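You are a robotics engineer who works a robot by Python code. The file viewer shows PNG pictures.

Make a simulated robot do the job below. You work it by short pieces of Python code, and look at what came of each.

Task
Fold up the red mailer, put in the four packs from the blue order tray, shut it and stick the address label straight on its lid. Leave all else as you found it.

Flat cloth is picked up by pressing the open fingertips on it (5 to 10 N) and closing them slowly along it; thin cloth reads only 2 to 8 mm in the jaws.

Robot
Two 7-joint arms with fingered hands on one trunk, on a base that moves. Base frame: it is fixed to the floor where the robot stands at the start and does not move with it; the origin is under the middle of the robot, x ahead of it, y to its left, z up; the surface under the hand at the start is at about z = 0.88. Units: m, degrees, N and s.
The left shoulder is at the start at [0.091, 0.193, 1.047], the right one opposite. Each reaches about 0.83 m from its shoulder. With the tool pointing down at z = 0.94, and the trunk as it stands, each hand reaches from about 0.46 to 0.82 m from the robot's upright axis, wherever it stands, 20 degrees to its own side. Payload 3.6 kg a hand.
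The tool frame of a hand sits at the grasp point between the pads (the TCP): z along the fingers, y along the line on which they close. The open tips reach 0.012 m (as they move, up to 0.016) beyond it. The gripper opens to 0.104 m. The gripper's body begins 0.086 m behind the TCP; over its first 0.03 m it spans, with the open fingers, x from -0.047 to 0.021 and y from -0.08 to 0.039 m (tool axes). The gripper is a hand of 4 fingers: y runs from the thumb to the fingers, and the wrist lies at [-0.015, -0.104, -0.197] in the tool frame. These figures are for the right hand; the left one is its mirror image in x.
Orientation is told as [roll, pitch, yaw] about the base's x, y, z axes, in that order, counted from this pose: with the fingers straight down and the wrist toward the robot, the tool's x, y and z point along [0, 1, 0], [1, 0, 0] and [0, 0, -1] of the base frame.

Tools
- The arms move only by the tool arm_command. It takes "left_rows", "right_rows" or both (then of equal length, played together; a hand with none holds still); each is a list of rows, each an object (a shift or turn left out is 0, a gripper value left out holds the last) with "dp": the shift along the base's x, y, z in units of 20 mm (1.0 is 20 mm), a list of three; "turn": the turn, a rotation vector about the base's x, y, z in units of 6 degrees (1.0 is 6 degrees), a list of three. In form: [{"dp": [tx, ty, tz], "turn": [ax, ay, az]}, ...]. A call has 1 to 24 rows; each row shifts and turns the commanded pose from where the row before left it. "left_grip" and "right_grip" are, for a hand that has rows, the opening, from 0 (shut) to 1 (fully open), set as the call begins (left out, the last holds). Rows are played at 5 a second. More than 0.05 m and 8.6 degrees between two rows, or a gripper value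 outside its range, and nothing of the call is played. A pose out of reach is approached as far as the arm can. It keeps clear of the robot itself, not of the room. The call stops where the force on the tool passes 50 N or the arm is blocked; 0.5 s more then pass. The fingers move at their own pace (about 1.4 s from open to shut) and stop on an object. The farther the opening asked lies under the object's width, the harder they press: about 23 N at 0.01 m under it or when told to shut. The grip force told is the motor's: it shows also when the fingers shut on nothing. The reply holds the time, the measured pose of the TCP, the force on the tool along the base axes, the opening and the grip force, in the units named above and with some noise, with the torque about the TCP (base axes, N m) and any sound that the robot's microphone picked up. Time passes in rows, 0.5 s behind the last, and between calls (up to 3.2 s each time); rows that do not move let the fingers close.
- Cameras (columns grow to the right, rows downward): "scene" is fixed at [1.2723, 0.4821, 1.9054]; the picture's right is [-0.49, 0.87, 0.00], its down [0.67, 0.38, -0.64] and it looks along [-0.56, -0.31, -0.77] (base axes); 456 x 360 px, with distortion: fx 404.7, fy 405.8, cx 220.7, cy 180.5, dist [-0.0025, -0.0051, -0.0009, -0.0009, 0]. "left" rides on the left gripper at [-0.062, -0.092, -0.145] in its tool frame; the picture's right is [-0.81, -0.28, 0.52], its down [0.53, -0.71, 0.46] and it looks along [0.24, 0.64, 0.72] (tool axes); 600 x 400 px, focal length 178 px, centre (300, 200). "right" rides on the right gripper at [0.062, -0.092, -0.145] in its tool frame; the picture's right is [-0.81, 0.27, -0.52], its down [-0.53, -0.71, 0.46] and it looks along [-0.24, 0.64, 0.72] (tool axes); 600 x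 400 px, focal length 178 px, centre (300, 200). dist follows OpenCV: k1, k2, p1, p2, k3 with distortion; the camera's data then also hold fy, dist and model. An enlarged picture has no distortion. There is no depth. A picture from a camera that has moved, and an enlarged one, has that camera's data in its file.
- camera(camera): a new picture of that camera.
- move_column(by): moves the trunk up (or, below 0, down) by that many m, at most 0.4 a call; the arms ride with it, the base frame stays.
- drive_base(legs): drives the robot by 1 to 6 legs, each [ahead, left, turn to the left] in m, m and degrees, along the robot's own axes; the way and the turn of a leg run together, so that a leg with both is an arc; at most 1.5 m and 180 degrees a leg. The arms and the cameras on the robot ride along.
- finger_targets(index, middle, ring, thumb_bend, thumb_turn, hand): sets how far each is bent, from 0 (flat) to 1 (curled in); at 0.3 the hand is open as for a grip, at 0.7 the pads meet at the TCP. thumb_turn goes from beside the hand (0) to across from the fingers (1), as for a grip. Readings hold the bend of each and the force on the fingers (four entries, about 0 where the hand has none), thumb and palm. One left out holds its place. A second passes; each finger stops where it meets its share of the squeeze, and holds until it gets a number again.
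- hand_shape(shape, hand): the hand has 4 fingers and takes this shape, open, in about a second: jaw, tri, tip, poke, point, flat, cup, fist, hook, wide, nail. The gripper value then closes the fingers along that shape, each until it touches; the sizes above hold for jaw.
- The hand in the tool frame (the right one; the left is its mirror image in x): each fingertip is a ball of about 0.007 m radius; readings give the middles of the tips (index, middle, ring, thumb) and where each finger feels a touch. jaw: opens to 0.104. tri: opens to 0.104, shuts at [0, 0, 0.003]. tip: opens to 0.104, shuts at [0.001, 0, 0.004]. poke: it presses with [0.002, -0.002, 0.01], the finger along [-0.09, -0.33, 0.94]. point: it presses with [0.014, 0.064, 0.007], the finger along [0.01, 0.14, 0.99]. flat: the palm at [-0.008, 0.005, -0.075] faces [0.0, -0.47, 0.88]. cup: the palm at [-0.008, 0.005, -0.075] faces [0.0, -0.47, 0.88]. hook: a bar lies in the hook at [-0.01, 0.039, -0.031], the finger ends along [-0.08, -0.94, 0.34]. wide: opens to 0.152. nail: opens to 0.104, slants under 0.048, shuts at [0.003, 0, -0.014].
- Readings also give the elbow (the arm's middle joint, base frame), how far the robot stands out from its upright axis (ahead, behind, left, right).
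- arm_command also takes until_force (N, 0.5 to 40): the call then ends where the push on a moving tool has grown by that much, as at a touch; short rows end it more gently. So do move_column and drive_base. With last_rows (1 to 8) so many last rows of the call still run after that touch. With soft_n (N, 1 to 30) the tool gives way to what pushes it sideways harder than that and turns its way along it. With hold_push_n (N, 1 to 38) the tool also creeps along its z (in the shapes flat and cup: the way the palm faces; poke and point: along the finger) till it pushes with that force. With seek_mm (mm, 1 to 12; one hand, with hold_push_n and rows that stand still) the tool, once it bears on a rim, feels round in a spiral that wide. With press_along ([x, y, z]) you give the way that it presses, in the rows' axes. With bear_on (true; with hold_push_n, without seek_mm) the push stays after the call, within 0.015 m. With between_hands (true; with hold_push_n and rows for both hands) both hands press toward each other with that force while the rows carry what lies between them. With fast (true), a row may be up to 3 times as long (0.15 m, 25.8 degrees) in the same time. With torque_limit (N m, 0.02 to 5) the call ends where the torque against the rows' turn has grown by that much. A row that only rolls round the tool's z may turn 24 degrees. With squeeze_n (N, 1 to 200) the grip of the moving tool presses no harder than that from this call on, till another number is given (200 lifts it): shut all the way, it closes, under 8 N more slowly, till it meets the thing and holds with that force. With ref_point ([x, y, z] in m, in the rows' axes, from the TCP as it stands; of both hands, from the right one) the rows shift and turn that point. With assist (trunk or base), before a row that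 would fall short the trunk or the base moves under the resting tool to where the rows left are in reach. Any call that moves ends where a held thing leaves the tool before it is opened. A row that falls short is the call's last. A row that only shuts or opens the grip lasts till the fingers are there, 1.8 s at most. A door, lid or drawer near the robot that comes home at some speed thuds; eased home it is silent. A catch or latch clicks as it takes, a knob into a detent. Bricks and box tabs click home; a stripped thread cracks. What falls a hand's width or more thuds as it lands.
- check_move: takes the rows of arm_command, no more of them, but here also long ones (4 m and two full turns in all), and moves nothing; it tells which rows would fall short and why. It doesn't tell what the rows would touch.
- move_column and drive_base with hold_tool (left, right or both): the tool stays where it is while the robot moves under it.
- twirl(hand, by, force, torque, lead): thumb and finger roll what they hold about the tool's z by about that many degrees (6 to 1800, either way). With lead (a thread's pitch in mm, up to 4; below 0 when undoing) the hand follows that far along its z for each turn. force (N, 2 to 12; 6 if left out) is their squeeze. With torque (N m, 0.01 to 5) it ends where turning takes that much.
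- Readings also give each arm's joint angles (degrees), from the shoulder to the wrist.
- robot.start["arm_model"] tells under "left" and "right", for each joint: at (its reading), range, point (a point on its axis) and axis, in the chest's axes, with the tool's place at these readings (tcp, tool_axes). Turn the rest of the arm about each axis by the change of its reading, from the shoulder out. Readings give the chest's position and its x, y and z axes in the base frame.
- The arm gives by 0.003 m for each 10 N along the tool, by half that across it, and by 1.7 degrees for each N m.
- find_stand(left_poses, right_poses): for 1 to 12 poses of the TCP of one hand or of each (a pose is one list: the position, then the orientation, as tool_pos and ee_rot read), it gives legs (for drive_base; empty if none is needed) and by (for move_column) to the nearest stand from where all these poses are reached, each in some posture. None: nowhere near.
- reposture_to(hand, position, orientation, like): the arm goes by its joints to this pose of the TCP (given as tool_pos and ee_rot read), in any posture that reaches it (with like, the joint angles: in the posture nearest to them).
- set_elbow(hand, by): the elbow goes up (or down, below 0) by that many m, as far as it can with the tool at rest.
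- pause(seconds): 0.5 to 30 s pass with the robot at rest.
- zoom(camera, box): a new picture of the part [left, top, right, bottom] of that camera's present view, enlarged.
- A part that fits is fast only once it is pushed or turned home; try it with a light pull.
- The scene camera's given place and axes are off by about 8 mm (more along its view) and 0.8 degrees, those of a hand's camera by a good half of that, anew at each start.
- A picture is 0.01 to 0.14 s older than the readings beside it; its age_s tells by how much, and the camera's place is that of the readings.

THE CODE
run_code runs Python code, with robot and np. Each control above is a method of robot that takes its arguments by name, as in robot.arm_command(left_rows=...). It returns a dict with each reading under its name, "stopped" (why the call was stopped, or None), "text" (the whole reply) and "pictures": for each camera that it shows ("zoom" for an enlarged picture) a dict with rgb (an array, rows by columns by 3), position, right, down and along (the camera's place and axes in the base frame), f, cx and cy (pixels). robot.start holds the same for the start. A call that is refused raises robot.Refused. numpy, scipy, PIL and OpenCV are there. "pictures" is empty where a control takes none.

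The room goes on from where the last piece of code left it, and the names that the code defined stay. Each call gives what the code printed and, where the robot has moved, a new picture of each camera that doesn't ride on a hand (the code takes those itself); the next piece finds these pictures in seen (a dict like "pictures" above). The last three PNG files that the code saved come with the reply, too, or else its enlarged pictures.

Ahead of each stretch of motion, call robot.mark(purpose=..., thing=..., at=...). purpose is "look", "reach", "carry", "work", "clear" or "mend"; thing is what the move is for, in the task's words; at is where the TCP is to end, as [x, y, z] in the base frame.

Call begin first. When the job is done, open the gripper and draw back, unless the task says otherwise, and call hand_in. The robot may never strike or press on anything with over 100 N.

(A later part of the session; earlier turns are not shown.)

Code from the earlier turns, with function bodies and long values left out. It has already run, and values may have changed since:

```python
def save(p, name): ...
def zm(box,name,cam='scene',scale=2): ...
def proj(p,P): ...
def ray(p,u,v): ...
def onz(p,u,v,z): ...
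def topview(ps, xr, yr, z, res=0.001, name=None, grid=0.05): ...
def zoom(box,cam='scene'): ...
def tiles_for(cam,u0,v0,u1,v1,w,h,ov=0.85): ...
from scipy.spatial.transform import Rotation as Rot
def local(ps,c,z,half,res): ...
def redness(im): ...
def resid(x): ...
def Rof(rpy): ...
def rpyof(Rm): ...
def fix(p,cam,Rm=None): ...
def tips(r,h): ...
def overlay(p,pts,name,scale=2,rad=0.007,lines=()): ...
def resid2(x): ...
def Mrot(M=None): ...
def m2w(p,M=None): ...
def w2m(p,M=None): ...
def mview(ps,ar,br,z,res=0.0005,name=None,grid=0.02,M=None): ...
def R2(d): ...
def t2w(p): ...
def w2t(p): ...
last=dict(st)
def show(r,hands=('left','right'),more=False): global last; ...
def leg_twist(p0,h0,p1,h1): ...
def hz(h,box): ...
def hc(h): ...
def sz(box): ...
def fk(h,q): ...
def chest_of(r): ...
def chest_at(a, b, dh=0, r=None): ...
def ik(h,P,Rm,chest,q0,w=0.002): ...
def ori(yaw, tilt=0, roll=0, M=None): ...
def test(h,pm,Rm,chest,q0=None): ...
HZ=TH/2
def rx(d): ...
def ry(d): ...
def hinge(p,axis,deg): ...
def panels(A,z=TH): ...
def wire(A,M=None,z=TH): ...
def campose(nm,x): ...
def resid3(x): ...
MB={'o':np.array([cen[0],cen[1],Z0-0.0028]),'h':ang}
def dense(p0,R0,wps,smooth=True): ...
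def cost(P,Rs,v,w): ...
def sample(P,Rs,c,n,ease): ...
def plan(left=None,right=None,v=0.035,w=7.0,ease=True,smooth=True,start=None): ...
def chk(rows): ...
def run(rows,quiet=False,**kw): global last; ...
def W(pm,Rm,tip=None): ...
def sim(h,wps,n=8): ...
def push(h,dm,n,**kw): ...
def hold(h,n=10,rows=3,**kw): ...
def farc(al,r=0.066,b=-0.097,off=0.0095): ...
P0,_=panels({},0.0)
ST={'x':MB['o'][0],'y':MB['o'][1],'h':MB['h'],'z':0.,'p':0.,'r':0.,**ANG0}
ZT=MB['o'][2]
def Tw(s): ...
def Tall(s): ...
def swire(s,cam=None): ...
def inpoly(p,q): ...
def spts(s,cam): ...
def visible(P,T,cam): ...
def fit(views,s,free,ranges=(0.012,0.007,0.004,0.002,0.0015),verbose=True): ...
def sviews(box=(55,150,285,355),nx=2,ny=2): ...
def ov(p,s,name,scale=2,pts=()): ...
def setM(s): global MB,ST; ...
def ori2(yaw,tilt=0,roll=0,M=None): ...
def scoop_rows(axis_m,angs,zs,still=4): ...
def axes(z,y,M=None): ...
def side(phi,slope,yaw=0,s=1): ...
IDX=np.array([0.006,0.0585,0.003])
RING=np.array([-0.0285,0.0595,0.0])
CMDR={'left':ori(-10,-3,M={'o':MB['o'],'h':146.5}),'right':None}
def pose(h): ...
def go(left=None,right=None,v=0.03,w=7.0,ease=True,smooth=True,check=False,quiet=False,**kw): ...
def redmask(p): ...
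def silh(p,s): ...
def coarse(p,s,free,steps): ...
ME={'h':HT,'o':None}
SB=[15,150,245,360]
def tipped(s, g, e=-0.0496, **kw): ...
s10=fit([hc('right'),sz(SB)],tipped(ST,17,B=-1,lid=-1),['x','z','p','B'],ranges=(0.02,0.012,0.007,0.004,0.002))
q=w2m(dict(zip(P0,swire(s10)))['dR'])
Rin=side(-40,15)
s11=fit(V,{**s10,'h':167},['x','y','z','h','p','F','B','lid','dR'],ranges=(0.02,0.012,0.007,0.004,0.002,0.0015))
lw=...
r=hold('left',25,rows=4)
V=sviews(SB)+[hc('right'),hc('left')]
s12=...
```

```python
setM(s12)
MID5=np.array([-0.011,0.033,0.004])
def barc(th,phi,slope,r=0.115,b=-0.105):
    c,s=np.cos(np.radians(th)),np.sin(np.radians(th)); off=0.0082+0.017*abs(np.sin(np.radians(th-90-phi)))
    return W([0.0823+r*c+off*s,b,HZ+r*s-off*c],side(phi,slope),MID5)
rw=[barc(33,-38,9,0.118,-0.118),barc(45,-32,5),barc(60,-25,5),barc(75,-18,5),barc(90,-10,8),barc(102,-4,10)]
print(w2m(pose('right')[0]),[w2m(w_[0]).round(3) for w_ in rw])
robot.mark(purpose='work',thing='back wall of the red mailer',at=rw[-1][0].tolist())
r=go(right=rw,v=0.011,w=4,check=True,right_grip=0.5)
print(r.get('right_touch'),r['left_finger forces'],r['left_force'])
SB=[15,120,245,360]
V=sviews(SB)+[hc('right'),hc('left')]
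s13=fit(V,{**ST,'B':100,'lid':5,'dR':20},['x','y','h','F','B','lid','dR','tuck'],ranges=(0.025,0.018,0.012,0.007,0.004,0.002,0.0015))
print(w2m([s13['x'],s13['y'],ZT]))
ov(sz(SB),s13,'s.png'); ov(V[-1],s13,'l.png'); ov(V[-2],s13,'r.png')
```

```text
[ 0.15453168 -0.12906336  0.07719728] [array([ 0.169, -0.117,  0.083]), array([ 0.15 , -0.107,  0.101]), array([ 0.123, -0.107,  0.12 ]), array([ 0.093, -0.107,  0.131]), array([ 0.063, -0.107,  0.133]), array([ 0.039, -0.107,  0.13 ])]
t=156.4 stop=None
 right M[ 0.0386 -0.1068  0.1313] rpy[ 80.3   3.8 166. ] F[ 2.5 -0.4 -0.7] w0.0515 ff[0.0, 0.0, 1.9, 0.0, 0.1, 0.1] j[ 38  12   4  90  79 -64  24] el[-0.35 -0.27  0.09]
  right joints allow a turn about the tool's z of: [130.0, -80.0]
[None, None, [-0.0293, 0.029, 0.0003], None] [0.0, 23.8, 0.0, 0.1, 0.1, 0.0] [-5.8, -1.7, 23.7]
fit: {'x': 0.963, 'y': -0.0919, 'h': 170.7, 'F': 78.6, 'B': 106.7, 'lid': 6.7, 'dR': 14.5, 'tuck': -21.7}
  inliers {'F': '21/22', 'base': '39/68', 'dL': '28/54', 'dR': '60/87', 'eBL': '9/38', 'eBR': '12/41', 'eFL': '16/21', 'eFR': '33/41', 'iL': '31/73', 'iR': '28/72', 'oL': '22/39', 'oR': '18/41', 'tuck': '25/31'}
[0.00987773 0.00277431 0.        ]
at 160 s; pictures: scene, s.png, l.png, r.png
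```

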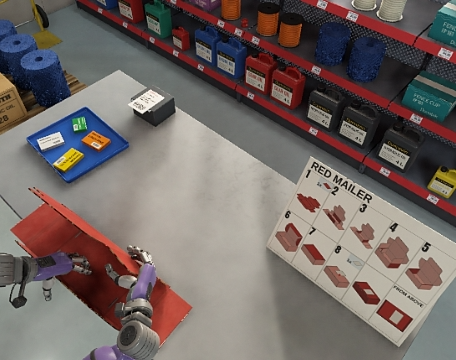

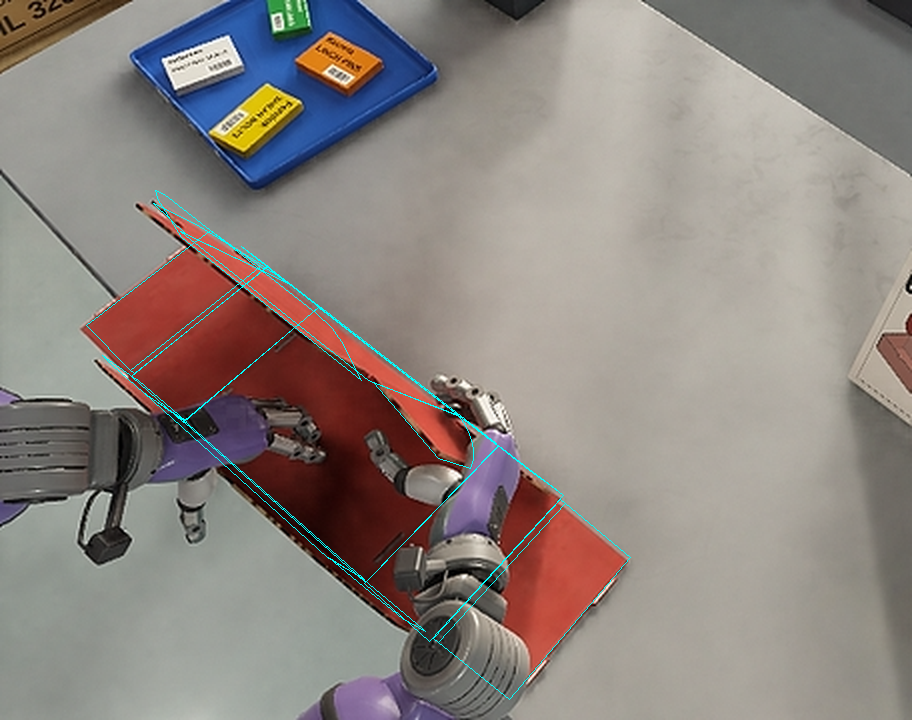

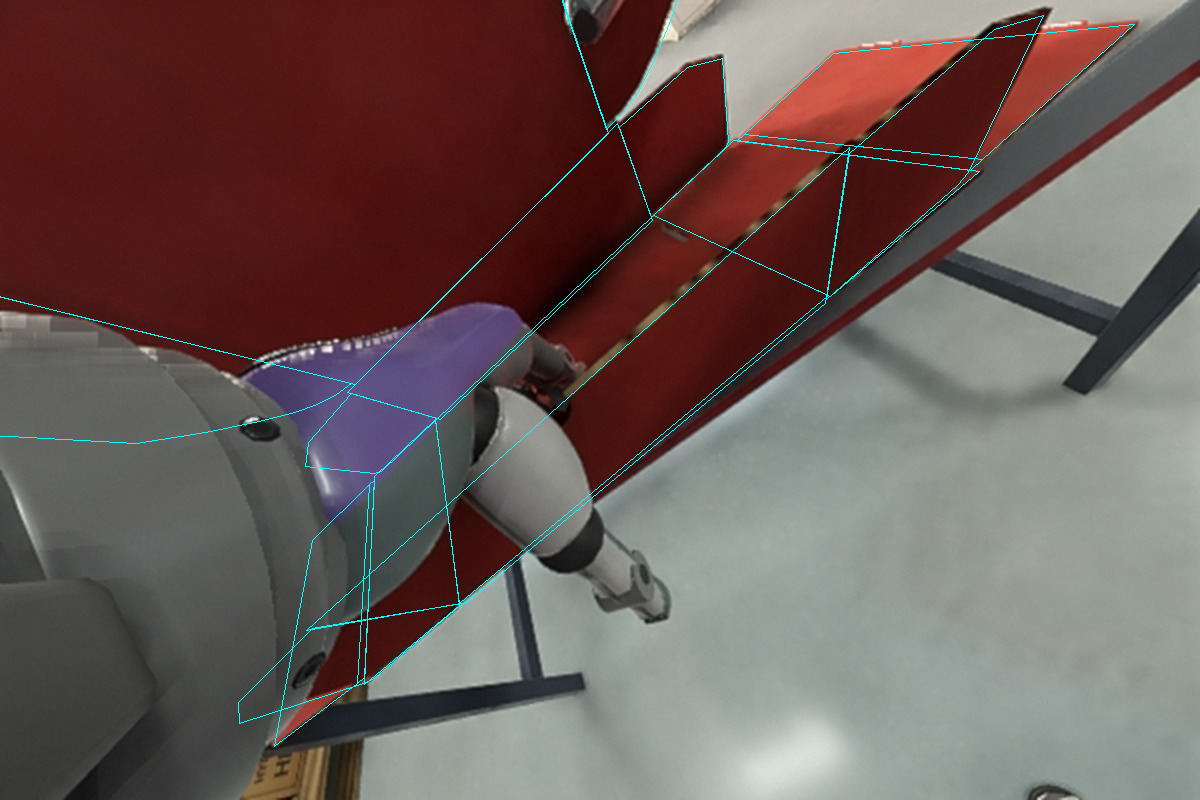

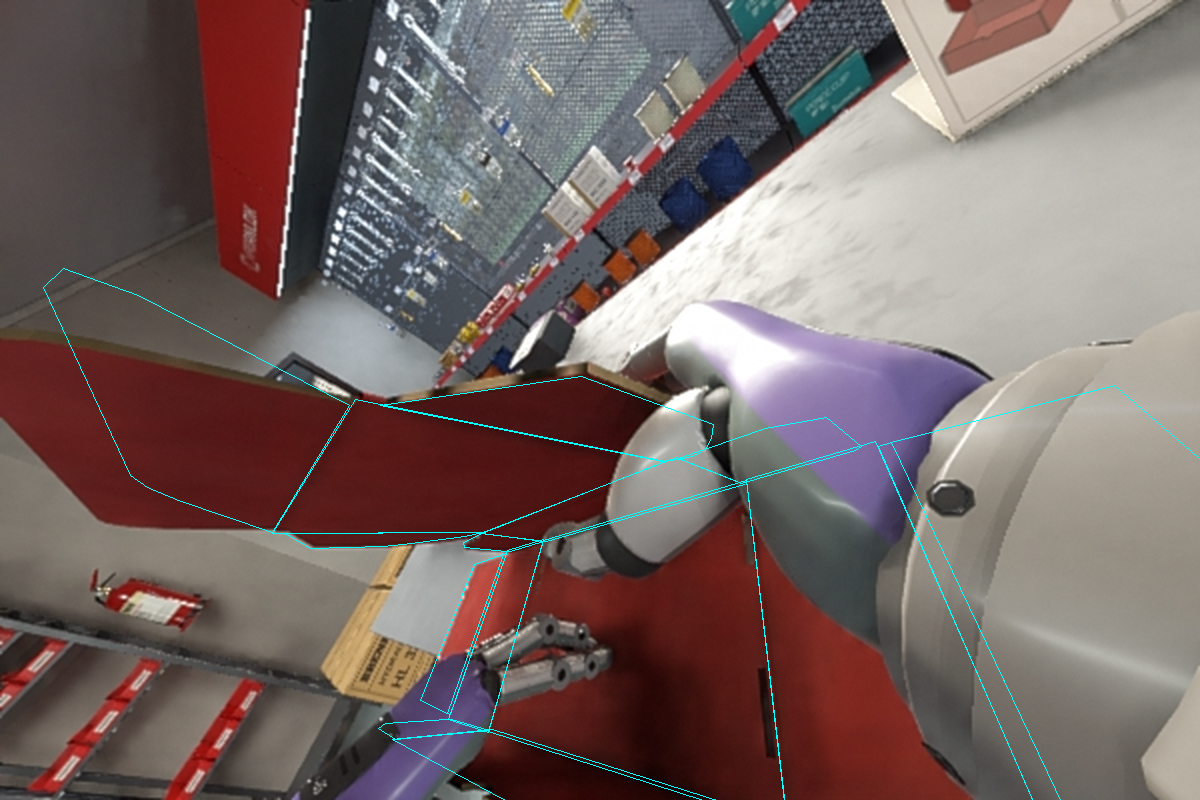

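```python
s13=fit(V,{**s13,'tuck':0},['x','y','h','F','B','lid','dR'],ranges=(0.007,0.004,0.002,0.0015)); setM(s13)
p,Rm=pose('right'); m=w2m(p+Rm@MID5); print(m, w2m(tips(last,'right')).round(3))
d=m-[0.0823,0,HZ]; rad=np.hypot(d[0],d[2]); a0=np.degrees(np.arctan2(d[2],d[0])); print(rad,a0)
def orbit(h,centre,axis,degs,frac=1.0,tip=np.zeros(3)):
    p,Rm=pose(h); c=m2w(centre); ax=Mrot()@np.asarray(axis,float); t=p+Rm@tip; out=[]
    for g in degs:
        Rg=Rot.from_rotvec(ax*np.radians(g)).as_matrix(); Rf=Rot.from_rotvec(ax*np.radians(g*frac)).as_matrix()@Rm
        out.append((c+Rg@(t-c)-Rf@tip,Rf))
    return out
rw=orbit('right',[0.0823,0,HZ],[0,-1,0],[5,10,15],0.5,RING*[1,0.56,1])
r=go(right=rw,v=0.006,until_force=4)
print(r.get('right_touch'),r['left_finger forces'],r['left_force'])
V=sviews(SB)+[hc('right'),hc('left')]
s14=fit(V,{**ST,'B':122,'lid':7},['x','y','h','B','lid','dR'],ranges=(0.012,0.007,0.004,0.002,0.0015))
ov(sz(SB),s14,'s.png'); ov(V[-2],s14,'r.png')
```

```text
fit: {'x': 0.9631, 'y': -0.092, 'h': 170.7, 'F': 78.6, 'B': 107.4, 'lid': 5.2, 'dR': 15.1}
  inliers {'F': '21/22', 'base': '38/66', 'dL': '45/65', 'dR': '52/78', 'eBL': '10/38', 'eBR': '12/41', 'eFL': '15/21', 'eFR': '33/42', 'iL': '40/86', 'iR': '28/72', 'oL': '25/39', 'oR': '21/41', 'tuck': '73/115'}
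[ 0.05305274 -0.11177198  0.11768838] [[ 0.055 -0.109  0.134]
 [ 0.054 -0.112  0.118]
 [ 0.051 -0.118  0.102]
 [-0.012 -0.106  0.134]]
0.11990992251823503 104.11744244818436
t=164.3 stop=None
 right M[-0.0071 -0.1103  0.1158] rpy[ 80.7  -3.7 165.9] F[2.  0.2 0.2] w0.0515 ff[0.0, 0.1, 2.4, 0.0, 0.2, 0.1] j[ 31  12   5  93  86 -60  12] el[-0.41 -0.25  0.07]
  right joints allow a turn about the tool's z of: [160.0, -80.0]
[None, None, [-0.03, 0.0301, 0.0], [0.0167, -0.0189, -0.0798]] [0.1, 25.9, 0.1, 0.1, 0.0, 0.0] [-3.2, -1.4, 26.1]
fit: {'x': 0.967, 'y': -0.0929, 'h': 170.9, 'B': 122.2, 'lid': 3.2, 'dR': 9.8}
  inliers {'F': '25/43', 'base': '21/52', 'dL': '52/65', 'dR': '67/74', 'eBL': '43/57', 'eBR': '43/67', 'eFL': '16/23', 'eFR': '28/35', 'iL': '57/73', 'iR': '48/82', 'oL': '33/44', 'oR': '26/35', 'tuck': '100/109'}
at 168 s; pictures: scene, s.png, r.png
```

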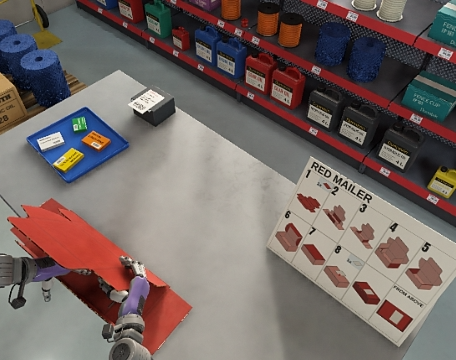

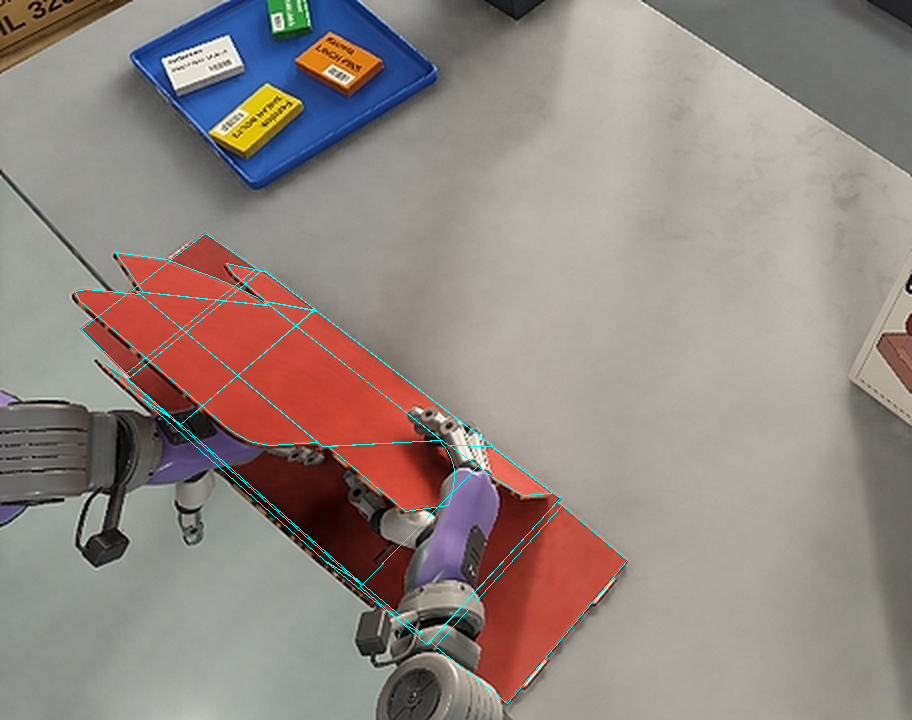

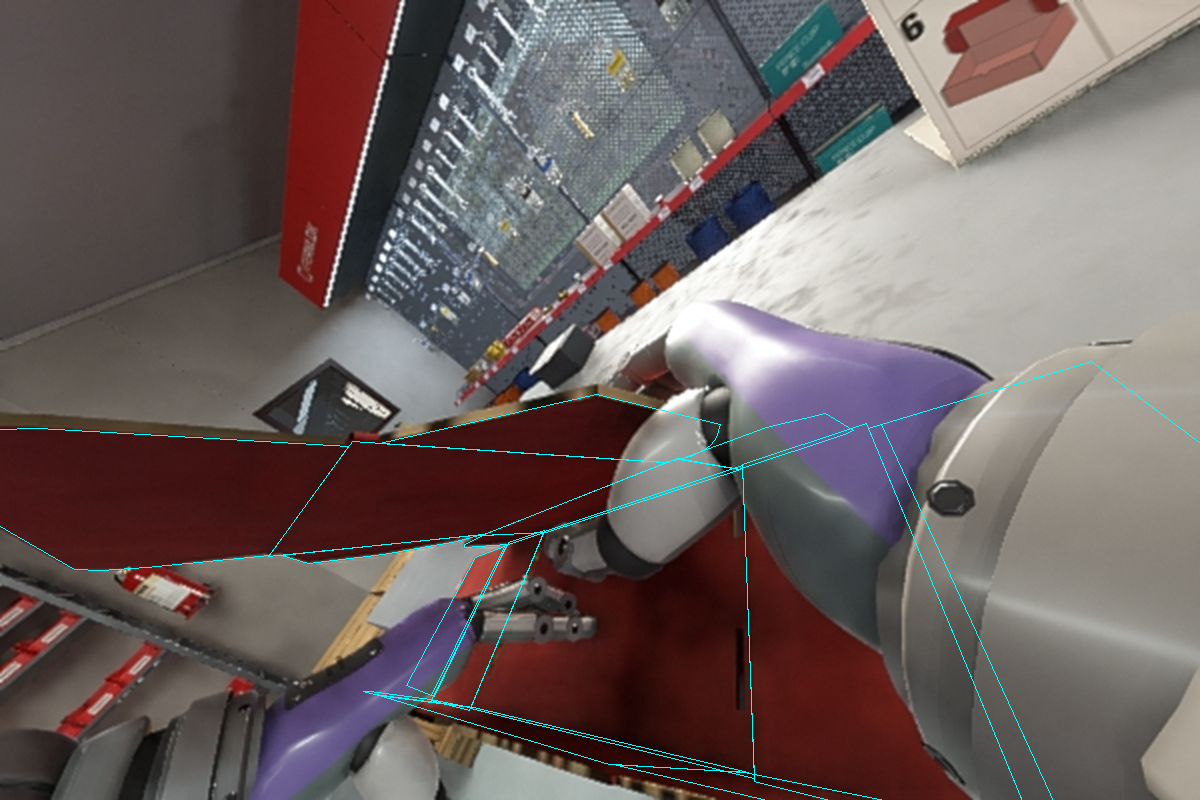

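```python
setM(s14)
TIP=RING*[1,0.56,1]
r=go(right=orbit('right',[0.0823,0,HZ],[0,-1,0],[3,6],0.5,TIP),v=0.006,until_force=4)
robot.mark(purpose='clear',thing='back wall of the red mailer',at=m2w([0.08,-0.21,0.14]).tolist())
rw=orbit('right',[0.0823,0,HZ],[0,-1,0],[-12,-24,-36,-46],0.4,TIP)
pe,Re=rw[-1]; rw.append((pe+Mrot()@[0.004,-0.095,0.0],Re))
r=go(right=rw,v=0.018,check=True)
V=sviews(SB)+[hc('right'),hc('left')]
s15=fit(V,{**ST,'B':88,'lid':1,'dR':12},['x','y','h','F','B','lid','dR'],ranges=(0.025,0.018,0.012,0.007,0.004,0.002,0.0015))
ov(sz(SB),s15,'s.png'); ov(V[-2],s15,'r.png'); ov(V[-1],s15,'l.png')
```

```text
t=171.4 stop=None
 right M[-0.0131 -0.1096  0.1085] rpy[ 80.9  -6.9 166.1] F[1.4 0.  1.6] w0.0515 ff[0.0, 0.0, 2.7, 0.1, 0.6, 0.0] j[ 29  11   6  93  89 -60   6] el[-0.42 -0.23  0.07]
  right joints allow a turn about the tool's z of: [160.0, -90.0]
t=175.5 stop=None
 right M[ 0.0804 -0.2063  0.1341] rpy[ 79.3  11.5 166.2] F[0.3 0.7 0.7] w0.0512 ff[0.0, 0.0, 0.0, 0.1, 0.0, 0.0] j[ 56  21   3  62  86 -72  20] el[-0.3  -0.3   0.15]
  right joints allow a turn about the tool's z of: [80.0, -40.0]
fit: {'x': 0.9669, 'y': -0.0931, 'h': 170.9, 'F': 78.5, 'B': 94.1, 'lid': 1.2, 'dR': 9.0}
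  inliers {'F': '23/24', 'base': '58/89', 'dL': '75/83', 'dR': '74/86', 'eBL': '51/72', 'eBR': '27/63', 'eFL': '16/23', 'eFR': '35/60', 'iL': '85/97', 'iR': '56/72', 'oL': '16/25', 'oR': '14/42', 'tuck': '146/147'}
at 179 s; pictures: scene, s.png, r.png, l.png
```

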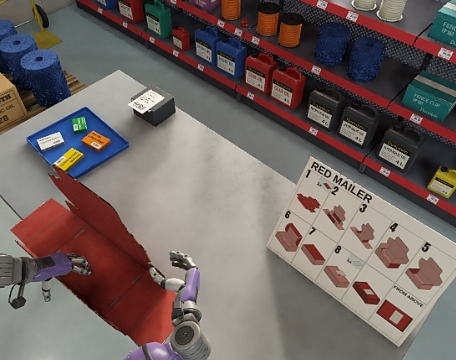

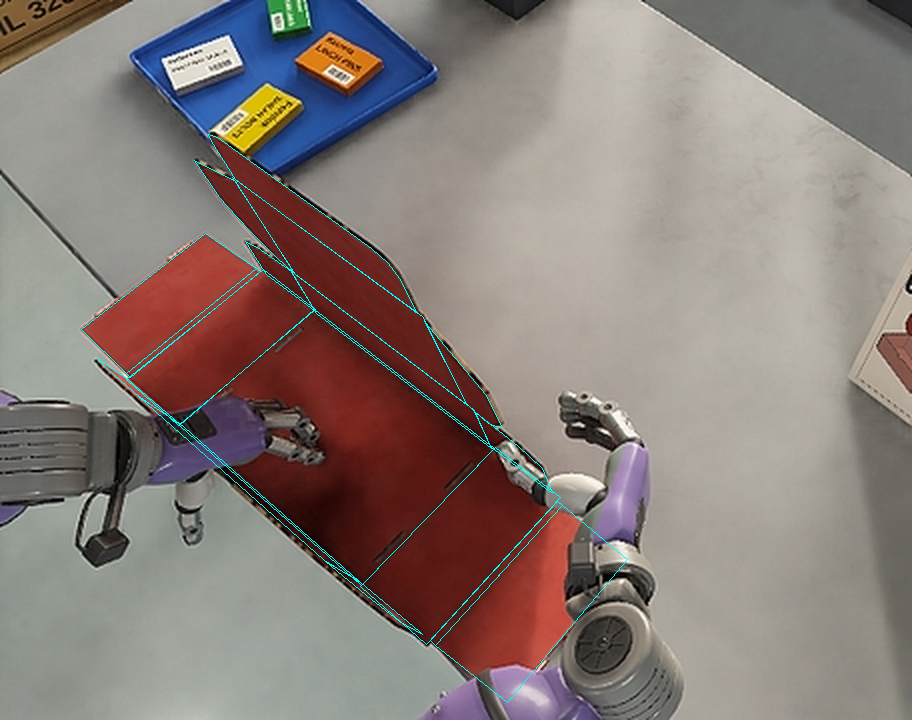

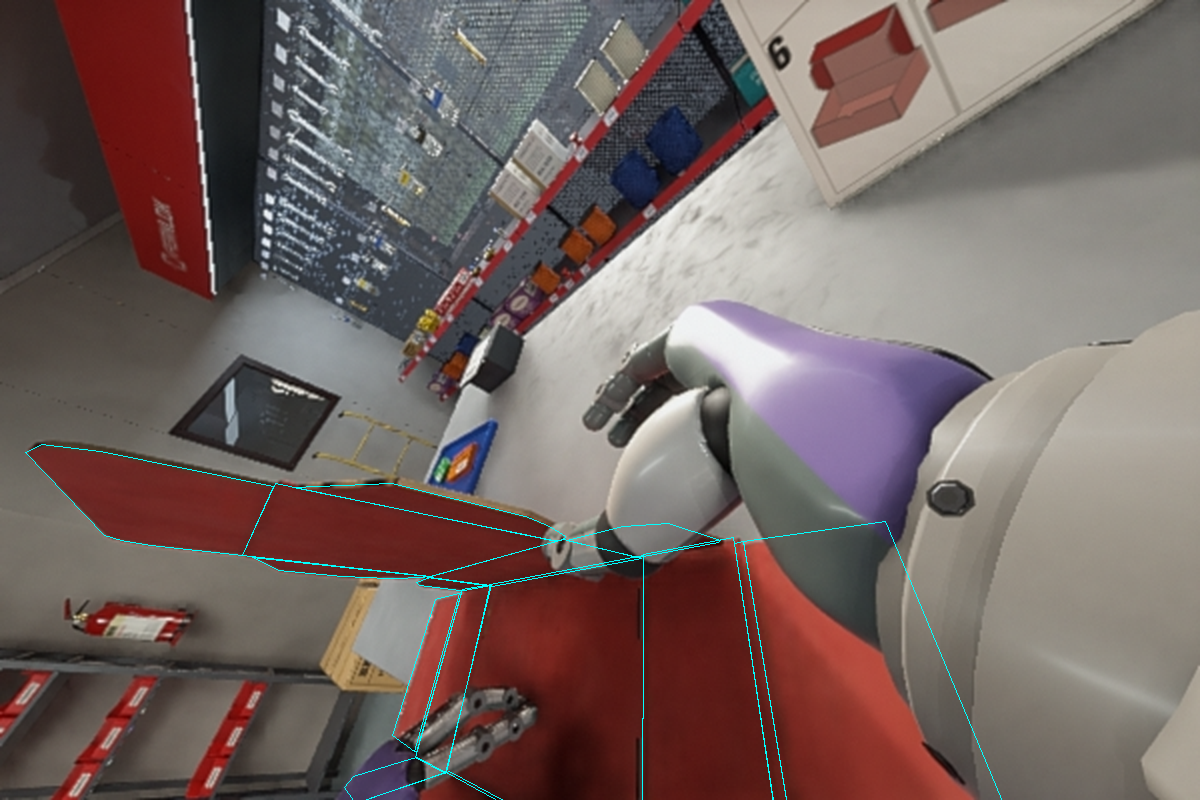

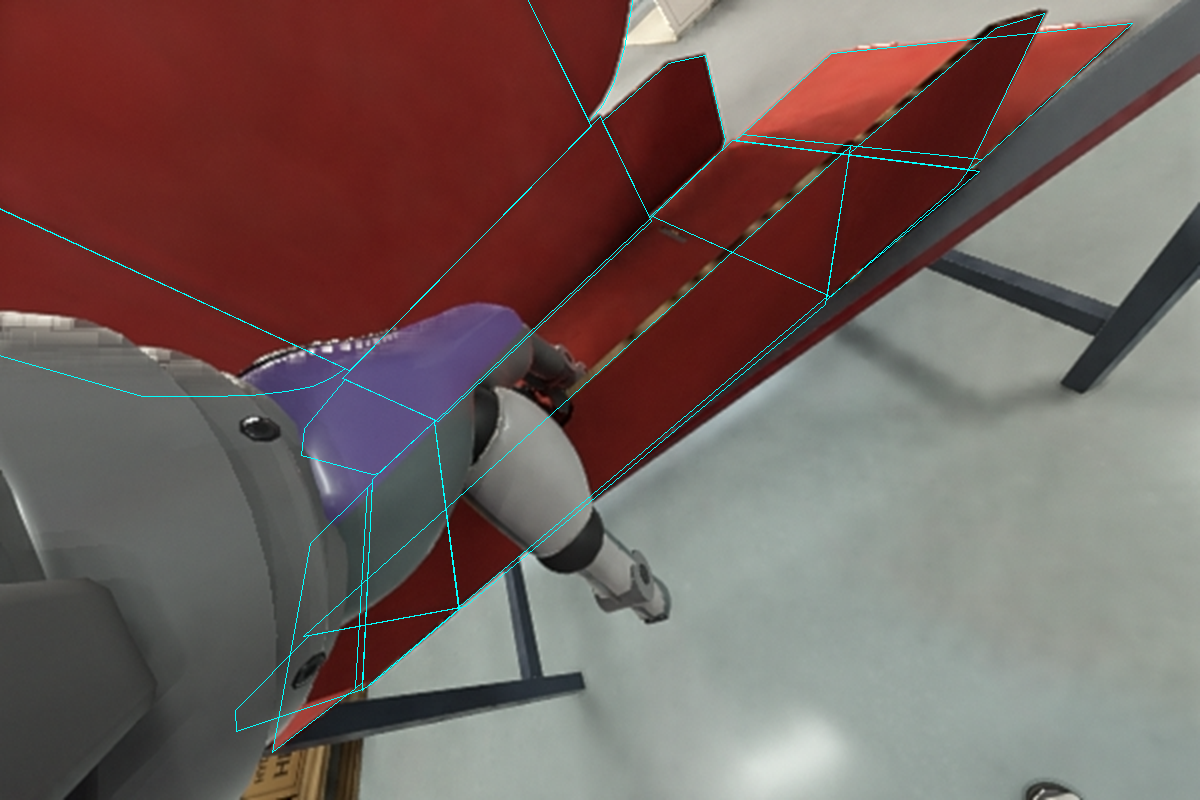

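```python
setM(s15)
print(w2m(MB['o'],ME),w2m(tips(last,'left')).round(3))
Re=side(0,28,-12)
robot.mark(purpose='reach',thing='back right ear of the red mailer',at=W([0.093,-0.136,0.04],Re,MID5)[0].tolist())
r=go(right=[W([0.105,-0.195,0.075],side(-4,22,-8),MID5),W([0.099,-0.16,0.047],Re,MID5),W([0.093,-0.136,0.04],Re,MID5)],v=0.018,check=True)
r=hold('left',3,rows=4)
robot.mark(purpose='work',thing='red mailer',at=W([0.076,-0.136,0.04],Re,MID5)[0].tolist())
r=go(right=[W([0.076,-0.136,0.04],Re,MID5)],v=0.005,ease=False)
print(r.get('right_touch'),r['left_finger forces'])
V=sviews(SB)+[hc('right'),hc('left')]
s16=fit(V,{**ST,'h':166.5},['x','y','h','F','B','lid','eBR'])
print(w2m([s16['x'],s16['y'],ZT],ME))
ov(sz(SB),s16,'s.png'); ov(V[-1],s16,'l.png')
```

```text
[0.00971338 0.00449528 0.        ] [[-0.026 -0.006  0.011]
 [-0.021  0.01   0.01 ]
 [-0.017  0.026  0.014]
 [-0.14   0.021  0.011]]
t=181.8 stop=None
 right M[ 0.0601 -0.1381  0.053 ] rpy[  61.8    4.9 -179.9] F[-0.3  0.2  0.4] w0.0512 ff[0.0, 0.0, 0.0, 0.0, 0.1, 0.0] j[ 57  17  -6  56  80 -74  -1] el[-0.29 -0.27  0.15]
  right joints allow a turn about the tool's z of: [90.0, -30.0]
t=183.2 stop=None
 left M[-0.0864  0.0111  0.0184] rpy[  0.    1.6 160.2] F[ 2.4 -0.6  6.7] w0.0961 ff[0.0, 6.2, 0.0, 0.0, 0.1, 0.0] j[ 41  16 -45 119   3 -96  43] el[-0.31  0.27  0.09]
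  left joints allow a turn about the tool's z of: [230.0, -60.0]
t=185.5 stop=None
 right M[ 0.0429 -0.1399  0.0546] rpy[  61.8    4.9 -180. ] F[ 1.2 -0.   0.6] w0.0524 ff[0.0, 0.7, 0.9, 0.0, 0.1, 0.1] j[ 53  19  -6  63  80 -74   2] el[-0.31 -0.28  0.14]
  right joints allow a turn about the tool's z of: [100.0, -30.0]
[None, [-0.0127, 0.0284, 0.0062], [-0.0288, 0.0294, 0.002], None] [0.0, 3.1, 0.0, 0.0, 0.0, 0.1]
fit: {'x': 0.9697, 'y': -0.0925, 'h': 169.9, 'F': 77.9, 'B': 102.2, 'lid': 2.3, 'eBR': 5.0}
  inliers {'F': '32/43', 'base': '51/80', 'dL': '22/24', 'dR': '71/80', 'eBL': '18/21', 'eBR': '31/41', 'eFL': '20/27', 'eFR': '58/61', 'iL': '84/88', 'iR': '56/57', 'oL': '16/24', 'oR': '30/32', 'tuck': '4/4'}
[0.00713517 0.00321386 0.        ]
at 189 s; pictures: scene, s.png, l.png
```

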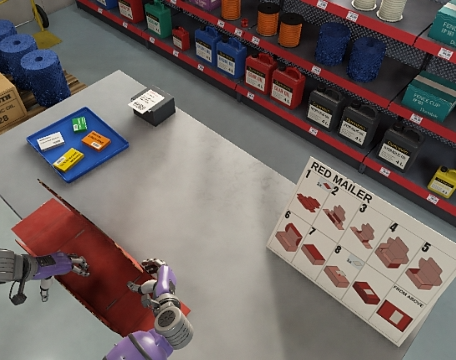

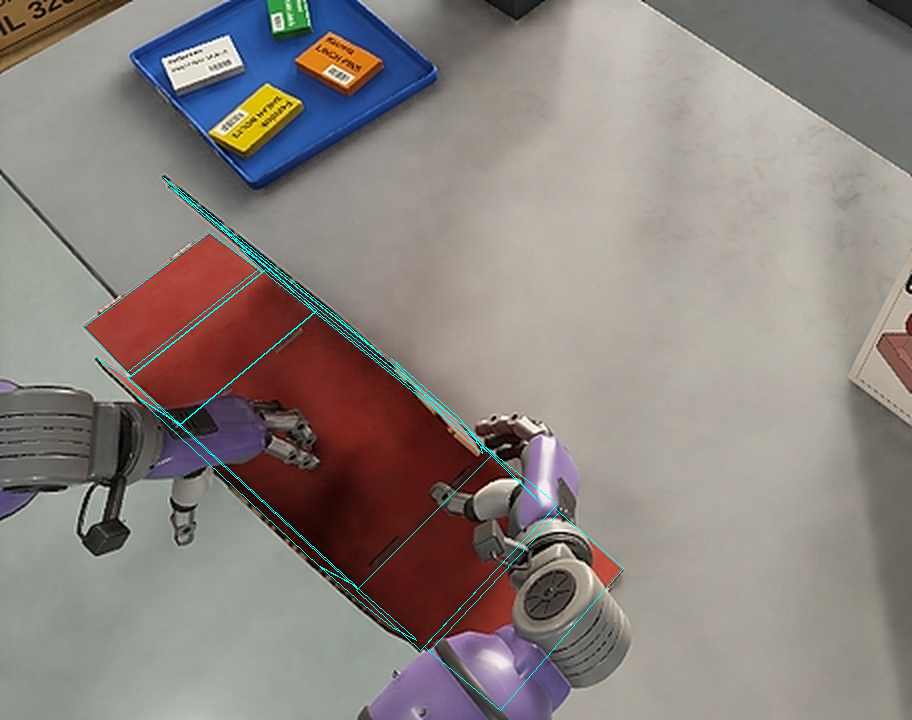

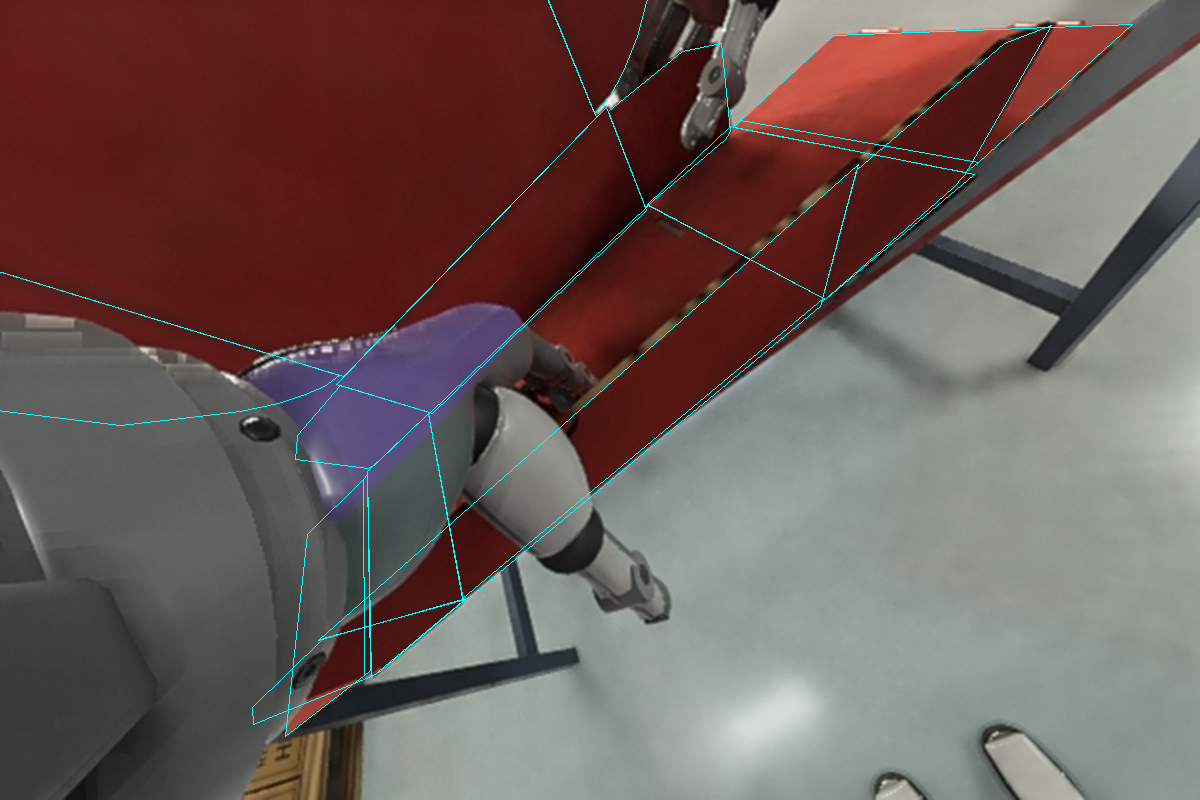

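```python
r=go(right=[W([0.064,-0.137,0.04],Re,MID5)],v=0.004,ease=False)
V=sviews(SB)+[hc('right'),hc('left')]
s16=fit(V,{**s16,'h':166.5},['x','y','h','F','B','lid','eBR'])
print(w2m([s16['x'],s16['y'],ZT],ME),r['left_finger forces'])
ov(V[-1],s16,'l.png')
```

```text
t=192.4 stop=None
 right M[ 0.0333 -0.1416  0.0545] rpy[  62.2    5.2 -179.4] F[ 2.3 -1.5  0.6] w0.0523 ff[0.0, 1.0, 1.1, 0.1, 0.0, 0.1] j[ 51  19  -5  66  81 -75   2] el[-0.32 -0.28  0.14]
  right joints allow a turn about the tool's z of: [110.0, -40.0]
fit: {'x': 0.9745, 'y': -0.0942, 'h': 167.6, 'F': 78.1, 'B': 103.9, 'lid': 2.0, 'eBR': 3.1}
  inliers {'F': '66/74', 'base': '52/80', 'dL': '19/19', 'dR': '92/124', 'eBL': '16/23', 'eBR': '31/38', 'eFL': '44/50', 'eFR': '64/79', 'iL': '57/66', 'iR': '48/56', 'oL': '32/42', 'oR': '29/34'}
[0.00208758 0.00365767 0.        ] [0.0, 4.0, 0.0, 0.1, 0.0, 0.0]
at 194 s; pictures: scene, l.png
```

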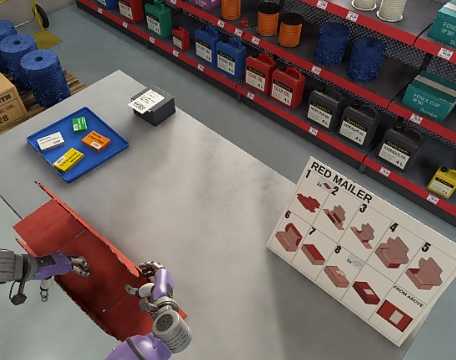

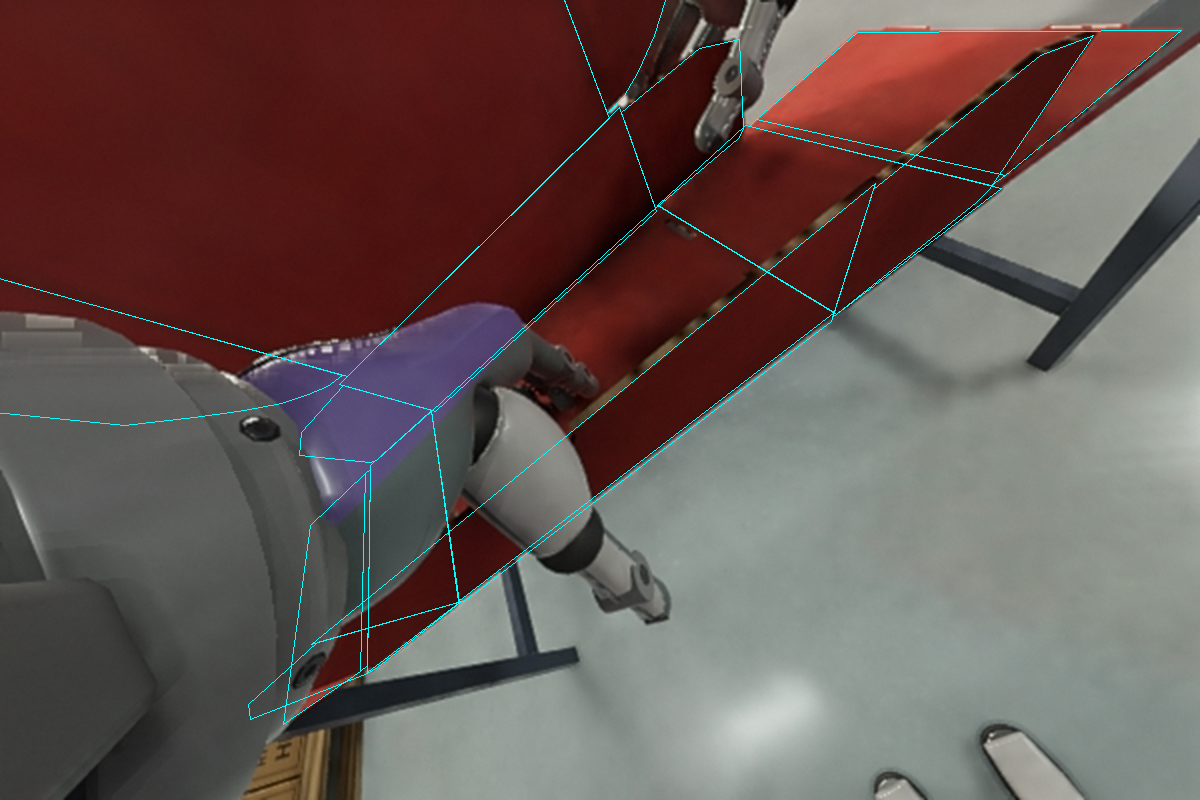

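```python
setM(s16)
IDX5=np.array([0.0055,0.033,0.004]); TH5=np.array([0,-0.034,0.003])
def ear(eps,fb,s=-1,r=0.055,z=0.052,off=0.0085,wall=90):
    # fb=+1 back ear, -1 front ear; s=-1 right, +1 left; returns the fingertip's middle
    e=np.radians(eps); ah=fb*(0.0818-z*np.tan(np.radians(wall-90)))
    return [ah-fb*r*np.sin(e)+fb*off*np.cos(e), s*(0.1228+r*np.cos(e)+off*np.sin(e)), z]
robot.mark(purpose='reach',thing='back right ear of the red mailer',at=W(ear(0,1),Re,IDX5)[0].tolist())
Re=side(0,28,-10)
rw=[W([0.093,-0.15,0.053],Re,IDX5),W([0.093,-0.18,0.052],Re,IDX5)]
lw=[W([-0.079,0.016,0.021],ori(-5,-3)),W([-0.068,0.036,0.021],ori(-5,-3)),W([-0.066,0.04,0.0185],ori(-5,-3))]
CMDR['left']=ori(-5,-3,M={'o':MB['o'],'h':165.2})
r=go(lw,rw,v=0.012,check=True)
r=hold('left',20,rows=4)
V=sviews(SB)+[hc('right'),hc('left')]
s17=fit(V,{**ST,'B':96,'F':86,'eBR':0},['x','y','h','F','B','lid','eBR']); print(w2m([s17['x'],s17['y'],ZT],ME)); setM(s17)
robot.mark(purpose='work',thing='back right ear of the red mailer',at=W(ear(122,1),Re,IDX5)[0].tolist())
rw=[W(ear(e,1,r=0.057-0.00005*e,wall=93),side(0,28,-10+e*10/122),IDX5) for e in (10,30,50,70,90,106,122)]
r=go(right=rw,v=0.008,check=True)
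print(r.get('right_touch'))
V=sviews(SB)+[hc('right'),hc('left')]
s18=fit(V,{**ST,'eBR':120,'B':92},['x','y','h','F','B','lid','eBR']); print(w2m([s18['x'],s18['y'],ZT],ME))
ov(sz([80,240,200,335]),s18,'s.png'); ov(V[-1],s18,'l.png'); ov(V[-2],s18,'r.png')
```

```text
t=196.5 stop=None
 left M[-0.0661  0.0385  0.0186] rpy[  0.2   3.  162.6] F[0.  0.3 2.3] w0.0973 ff[0.0, 0.0, 0.1, 0.0, 1.4, 0.1] j[ 41  19 -40 119   7 -96  42] el[-0.32  0.27  0.1 ]
 right M[ 0.0596 -0.1916  0.0528] rpy[ 62.2   4.5 175.7] F[-0.6  0.2 -0.2] w0.0523 ff[0.0, 0.0, 0.1, 0.0, 0.0, 0.0] j[ 52  22  -2  61  82 -75  -1] el[-0.29 -0.32  0.14]
  left joints allow a turn about the tool's z of: [230.0, -70.0] | right joints allow a turn about the tool's z of: [100.0, -30.0]
t=198.0 stop=None
 left M[-0.0646  0.0403  0.0135] rpy[  0.2   0.8 162.6] F[-3.5 -0.  16.9] w0.0956 ff[0.0, 15.7, 0.1, 0.0, 1.3, 0.0] j[ 40  19 -41 119   5 -94  42] el[-0.32  0.27  0.09]
  left joints allow a turn about the tool's z of: [230.0, -70.0]
fit: {'x': 0.9724, 'y': -0.0945, 'h': 167.0, 'F': 85.0, 'B': 99.9, 'lid': 2.1, 'eBR': 0.5}
  inliers {'F': '35/54', 'base': '45/87', 'dL': '25/27', 'dR': '55/69', 'eBL': '17/25', 'eBR': '49/70', 'eFL': '32/44', 'eFR': '12/15', 'iL': '79/98', 'iR': '23/41', 'oL': '27/36', 'oR': '30/52'}
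[0.0040126  0.00445146 0.        ]
t=203.8 stop=None
 right M[ 0.003  -0.1172  0.0529] rpy[ 61.4  -0.8 166. ] F[  9.1 -10.7   4.4] w0.0515 ff[0.0, 6.0, 7.3, 0.0, 0.1, 0.0] j[ 30  18  -2  96  70 -58  17] el[-0.39 -0.29  0.08]
  right joints allow a turn about the tool's z of: [160.0, -90.0]
[None, [-0.0123, 0.0279, 0.0063], [-0.0296, 0.0304, 0.0033], None]
fit: {'x': 0.9597, 'y': -0.0974, 'h': 168.3, 'F': 77.0, 'B': 92.6, 'lid': 9.9, 'eBR': 111.8}
  inliers {'F': '17/22', 'base': '16/26', 'dL': '4/17', 'dR': '0/1', 'eBL': '13/32', 'eBR': '33/41', 'eFL': '0/3', 'eFR': '6/11', 'iL': '19/29', 'iR': '3/7', 'oL': '11/20', 'oR': '3/4', 'tuck': '2/2'}
[0.01564349 0.01041785 0.        ]
at 208 s; pictures: scene, s.png, l.png, r.png
```

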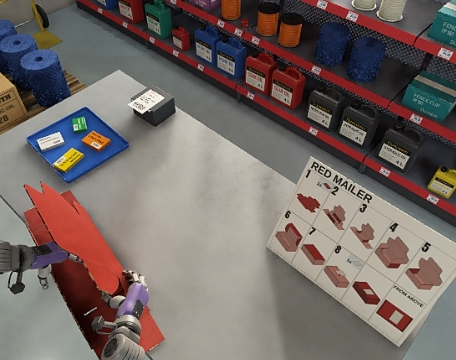

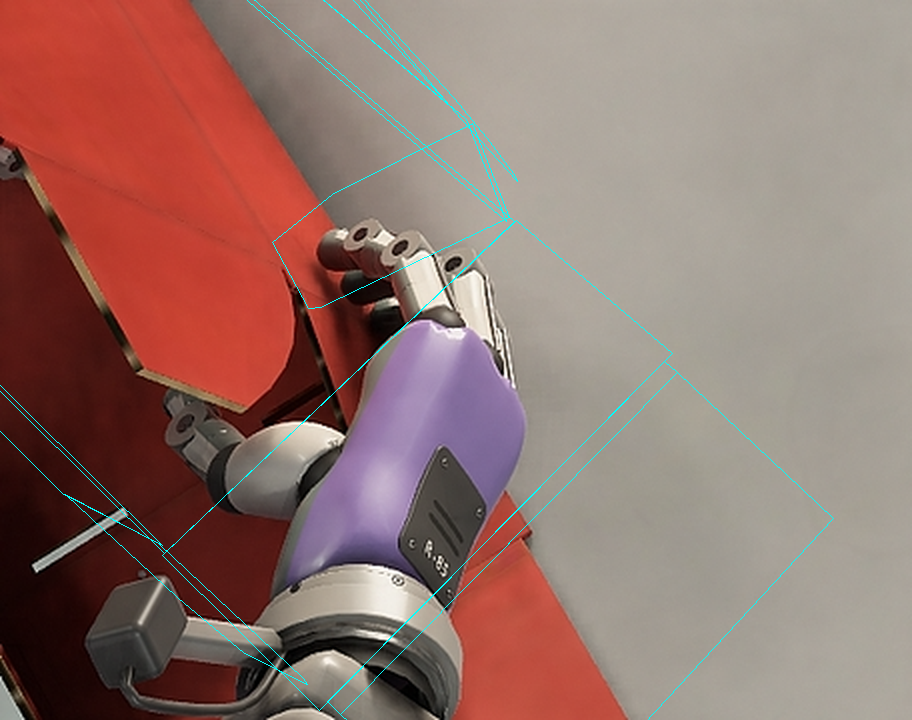

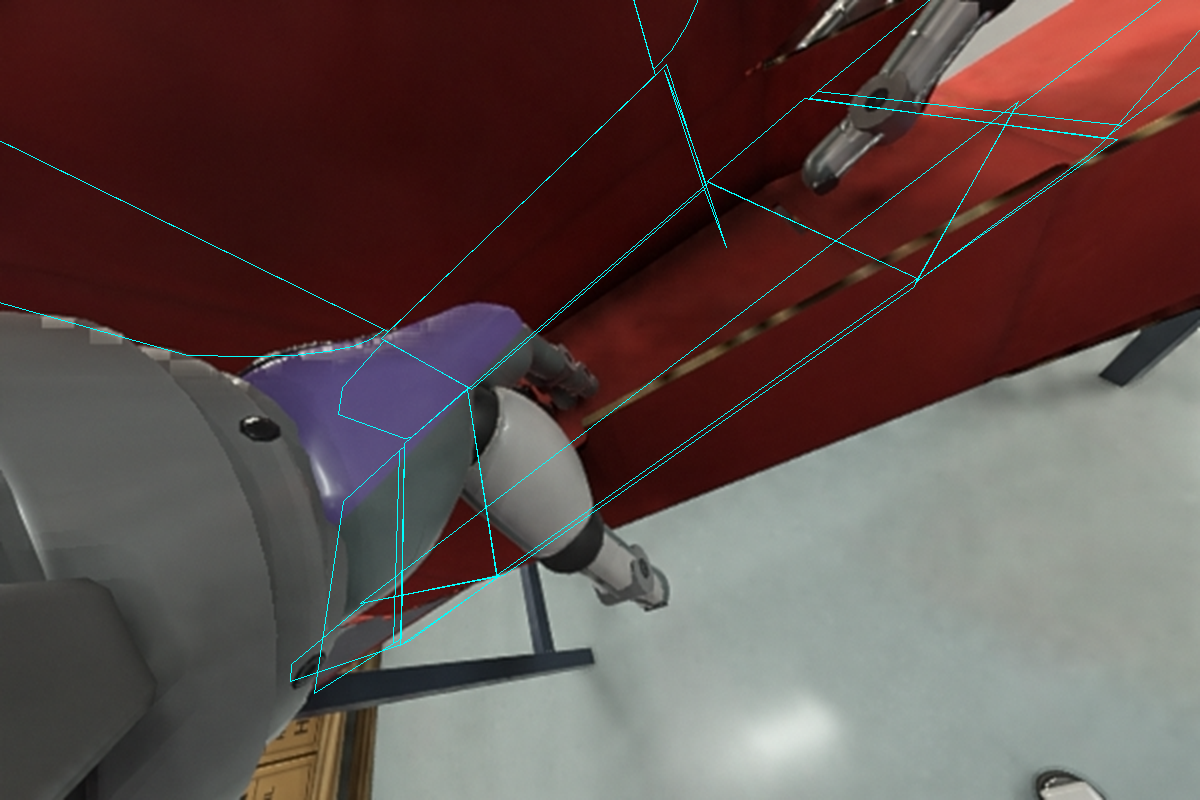

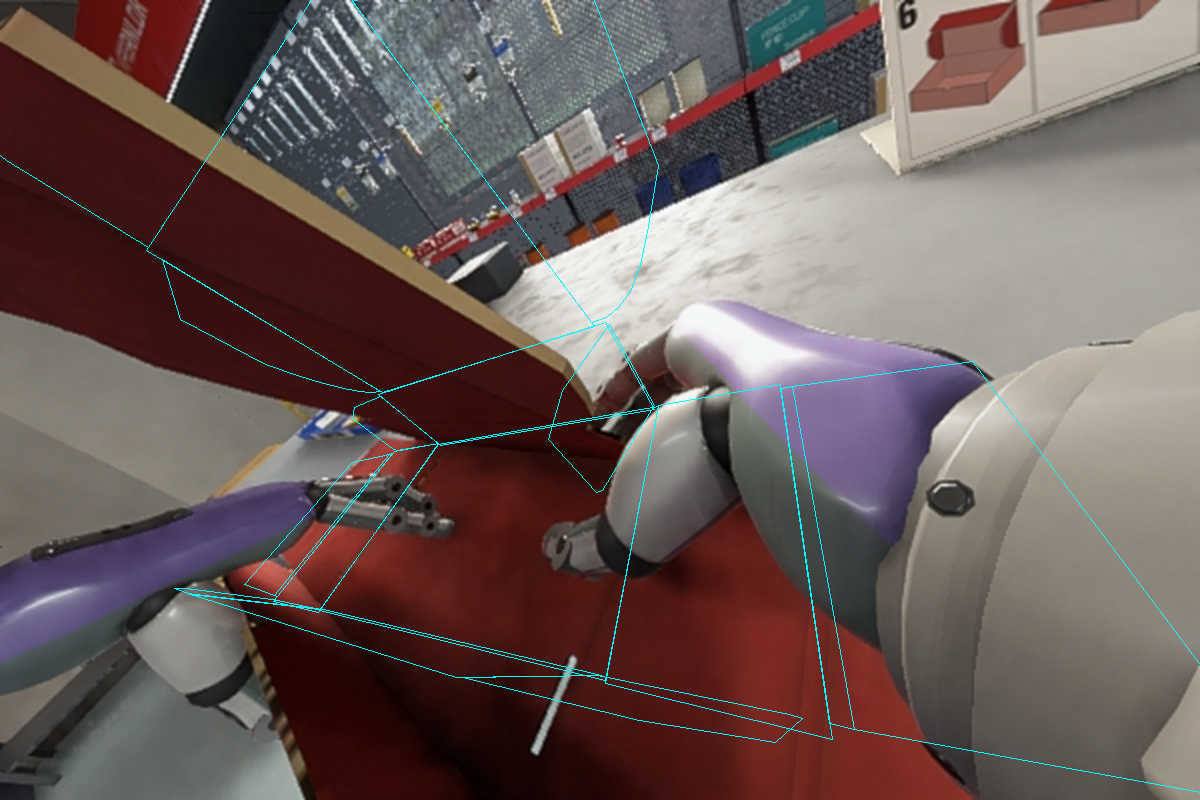

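```python
show(last); print(last.get('left_touch'))
p=sz([0,170,230,360])
s18=coarse(p,{**ST,'h':147,'B':115,'eBR':15,'F':85},['x','y','h','B'],[0.015,0.015,5,5])
V=sviews([0,170,200,360])+[hc('right'),hc('left')]
s18=fit(V,s18,['x','y','h','F','B','lid','eBR','dR'],ranges=(0.02,0.012,0.007,0.004,0.002,0.0015)); print(w2m([s18['x'],s18['y'],ZT],ME))
ov(p,s18,'s.png'); ov(V[-1],s18,'l.png'); ov(V[-2],s18,'r.png')
```

```text
t=203.8 stop=None
 left M[-0.0663  0.0419  0.0161] rpy[  0.6   0.3 163.4] F[-5.7  7.2 19.9] w0.0940 ff[0.0, 19.8, 0.0, 0.0, 0.6, 0.0] j[ 40  19 -41 120   3 -94  43] el[-0.33  0.27  0.09]
 right M[ 0.003  -0.1172  0.0529] rpy[ 61.4  -0.8 166. ] F[  9.1 -10.7   4.4] w0.0515 ff[0.0, 6.0, 7.3, 0.0, 0.1, 0.0] j[ 30  18  -2  96  70 -58  17] el[-0.39 -0.29  0.08]
  right joints allow a turn about the tool's z of: [160.0, -90.0]
[None, [0.0068, 0.0614, 0.0111], None, [-0.0061, -0.023, -0.0693]]
fit: {'x': 0.9851, 'y': -0.1104, 'h': 154.8, 'F': 91.0, 'B': 110.1, 'lid': 0.1, 'eBR': 13.3, 'dR': 6.6}
  inliers {'F': '23/34', 'base': '22/46', 'dL': '55/64', 'dR': '58/76', 'eBL': '58/62', 'eBR': '16/19', 'eFL': '11/39', 'eFR': '7/8', 'iL': '63/69', 'iR': '26/36', 'oL': '26/46', 'oR': '10/17', 'tuck': '48/57'}
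[-0.0121959   0.01678548  0.        ]
at 212 s; pictures: s.png, l.png, r.png
```

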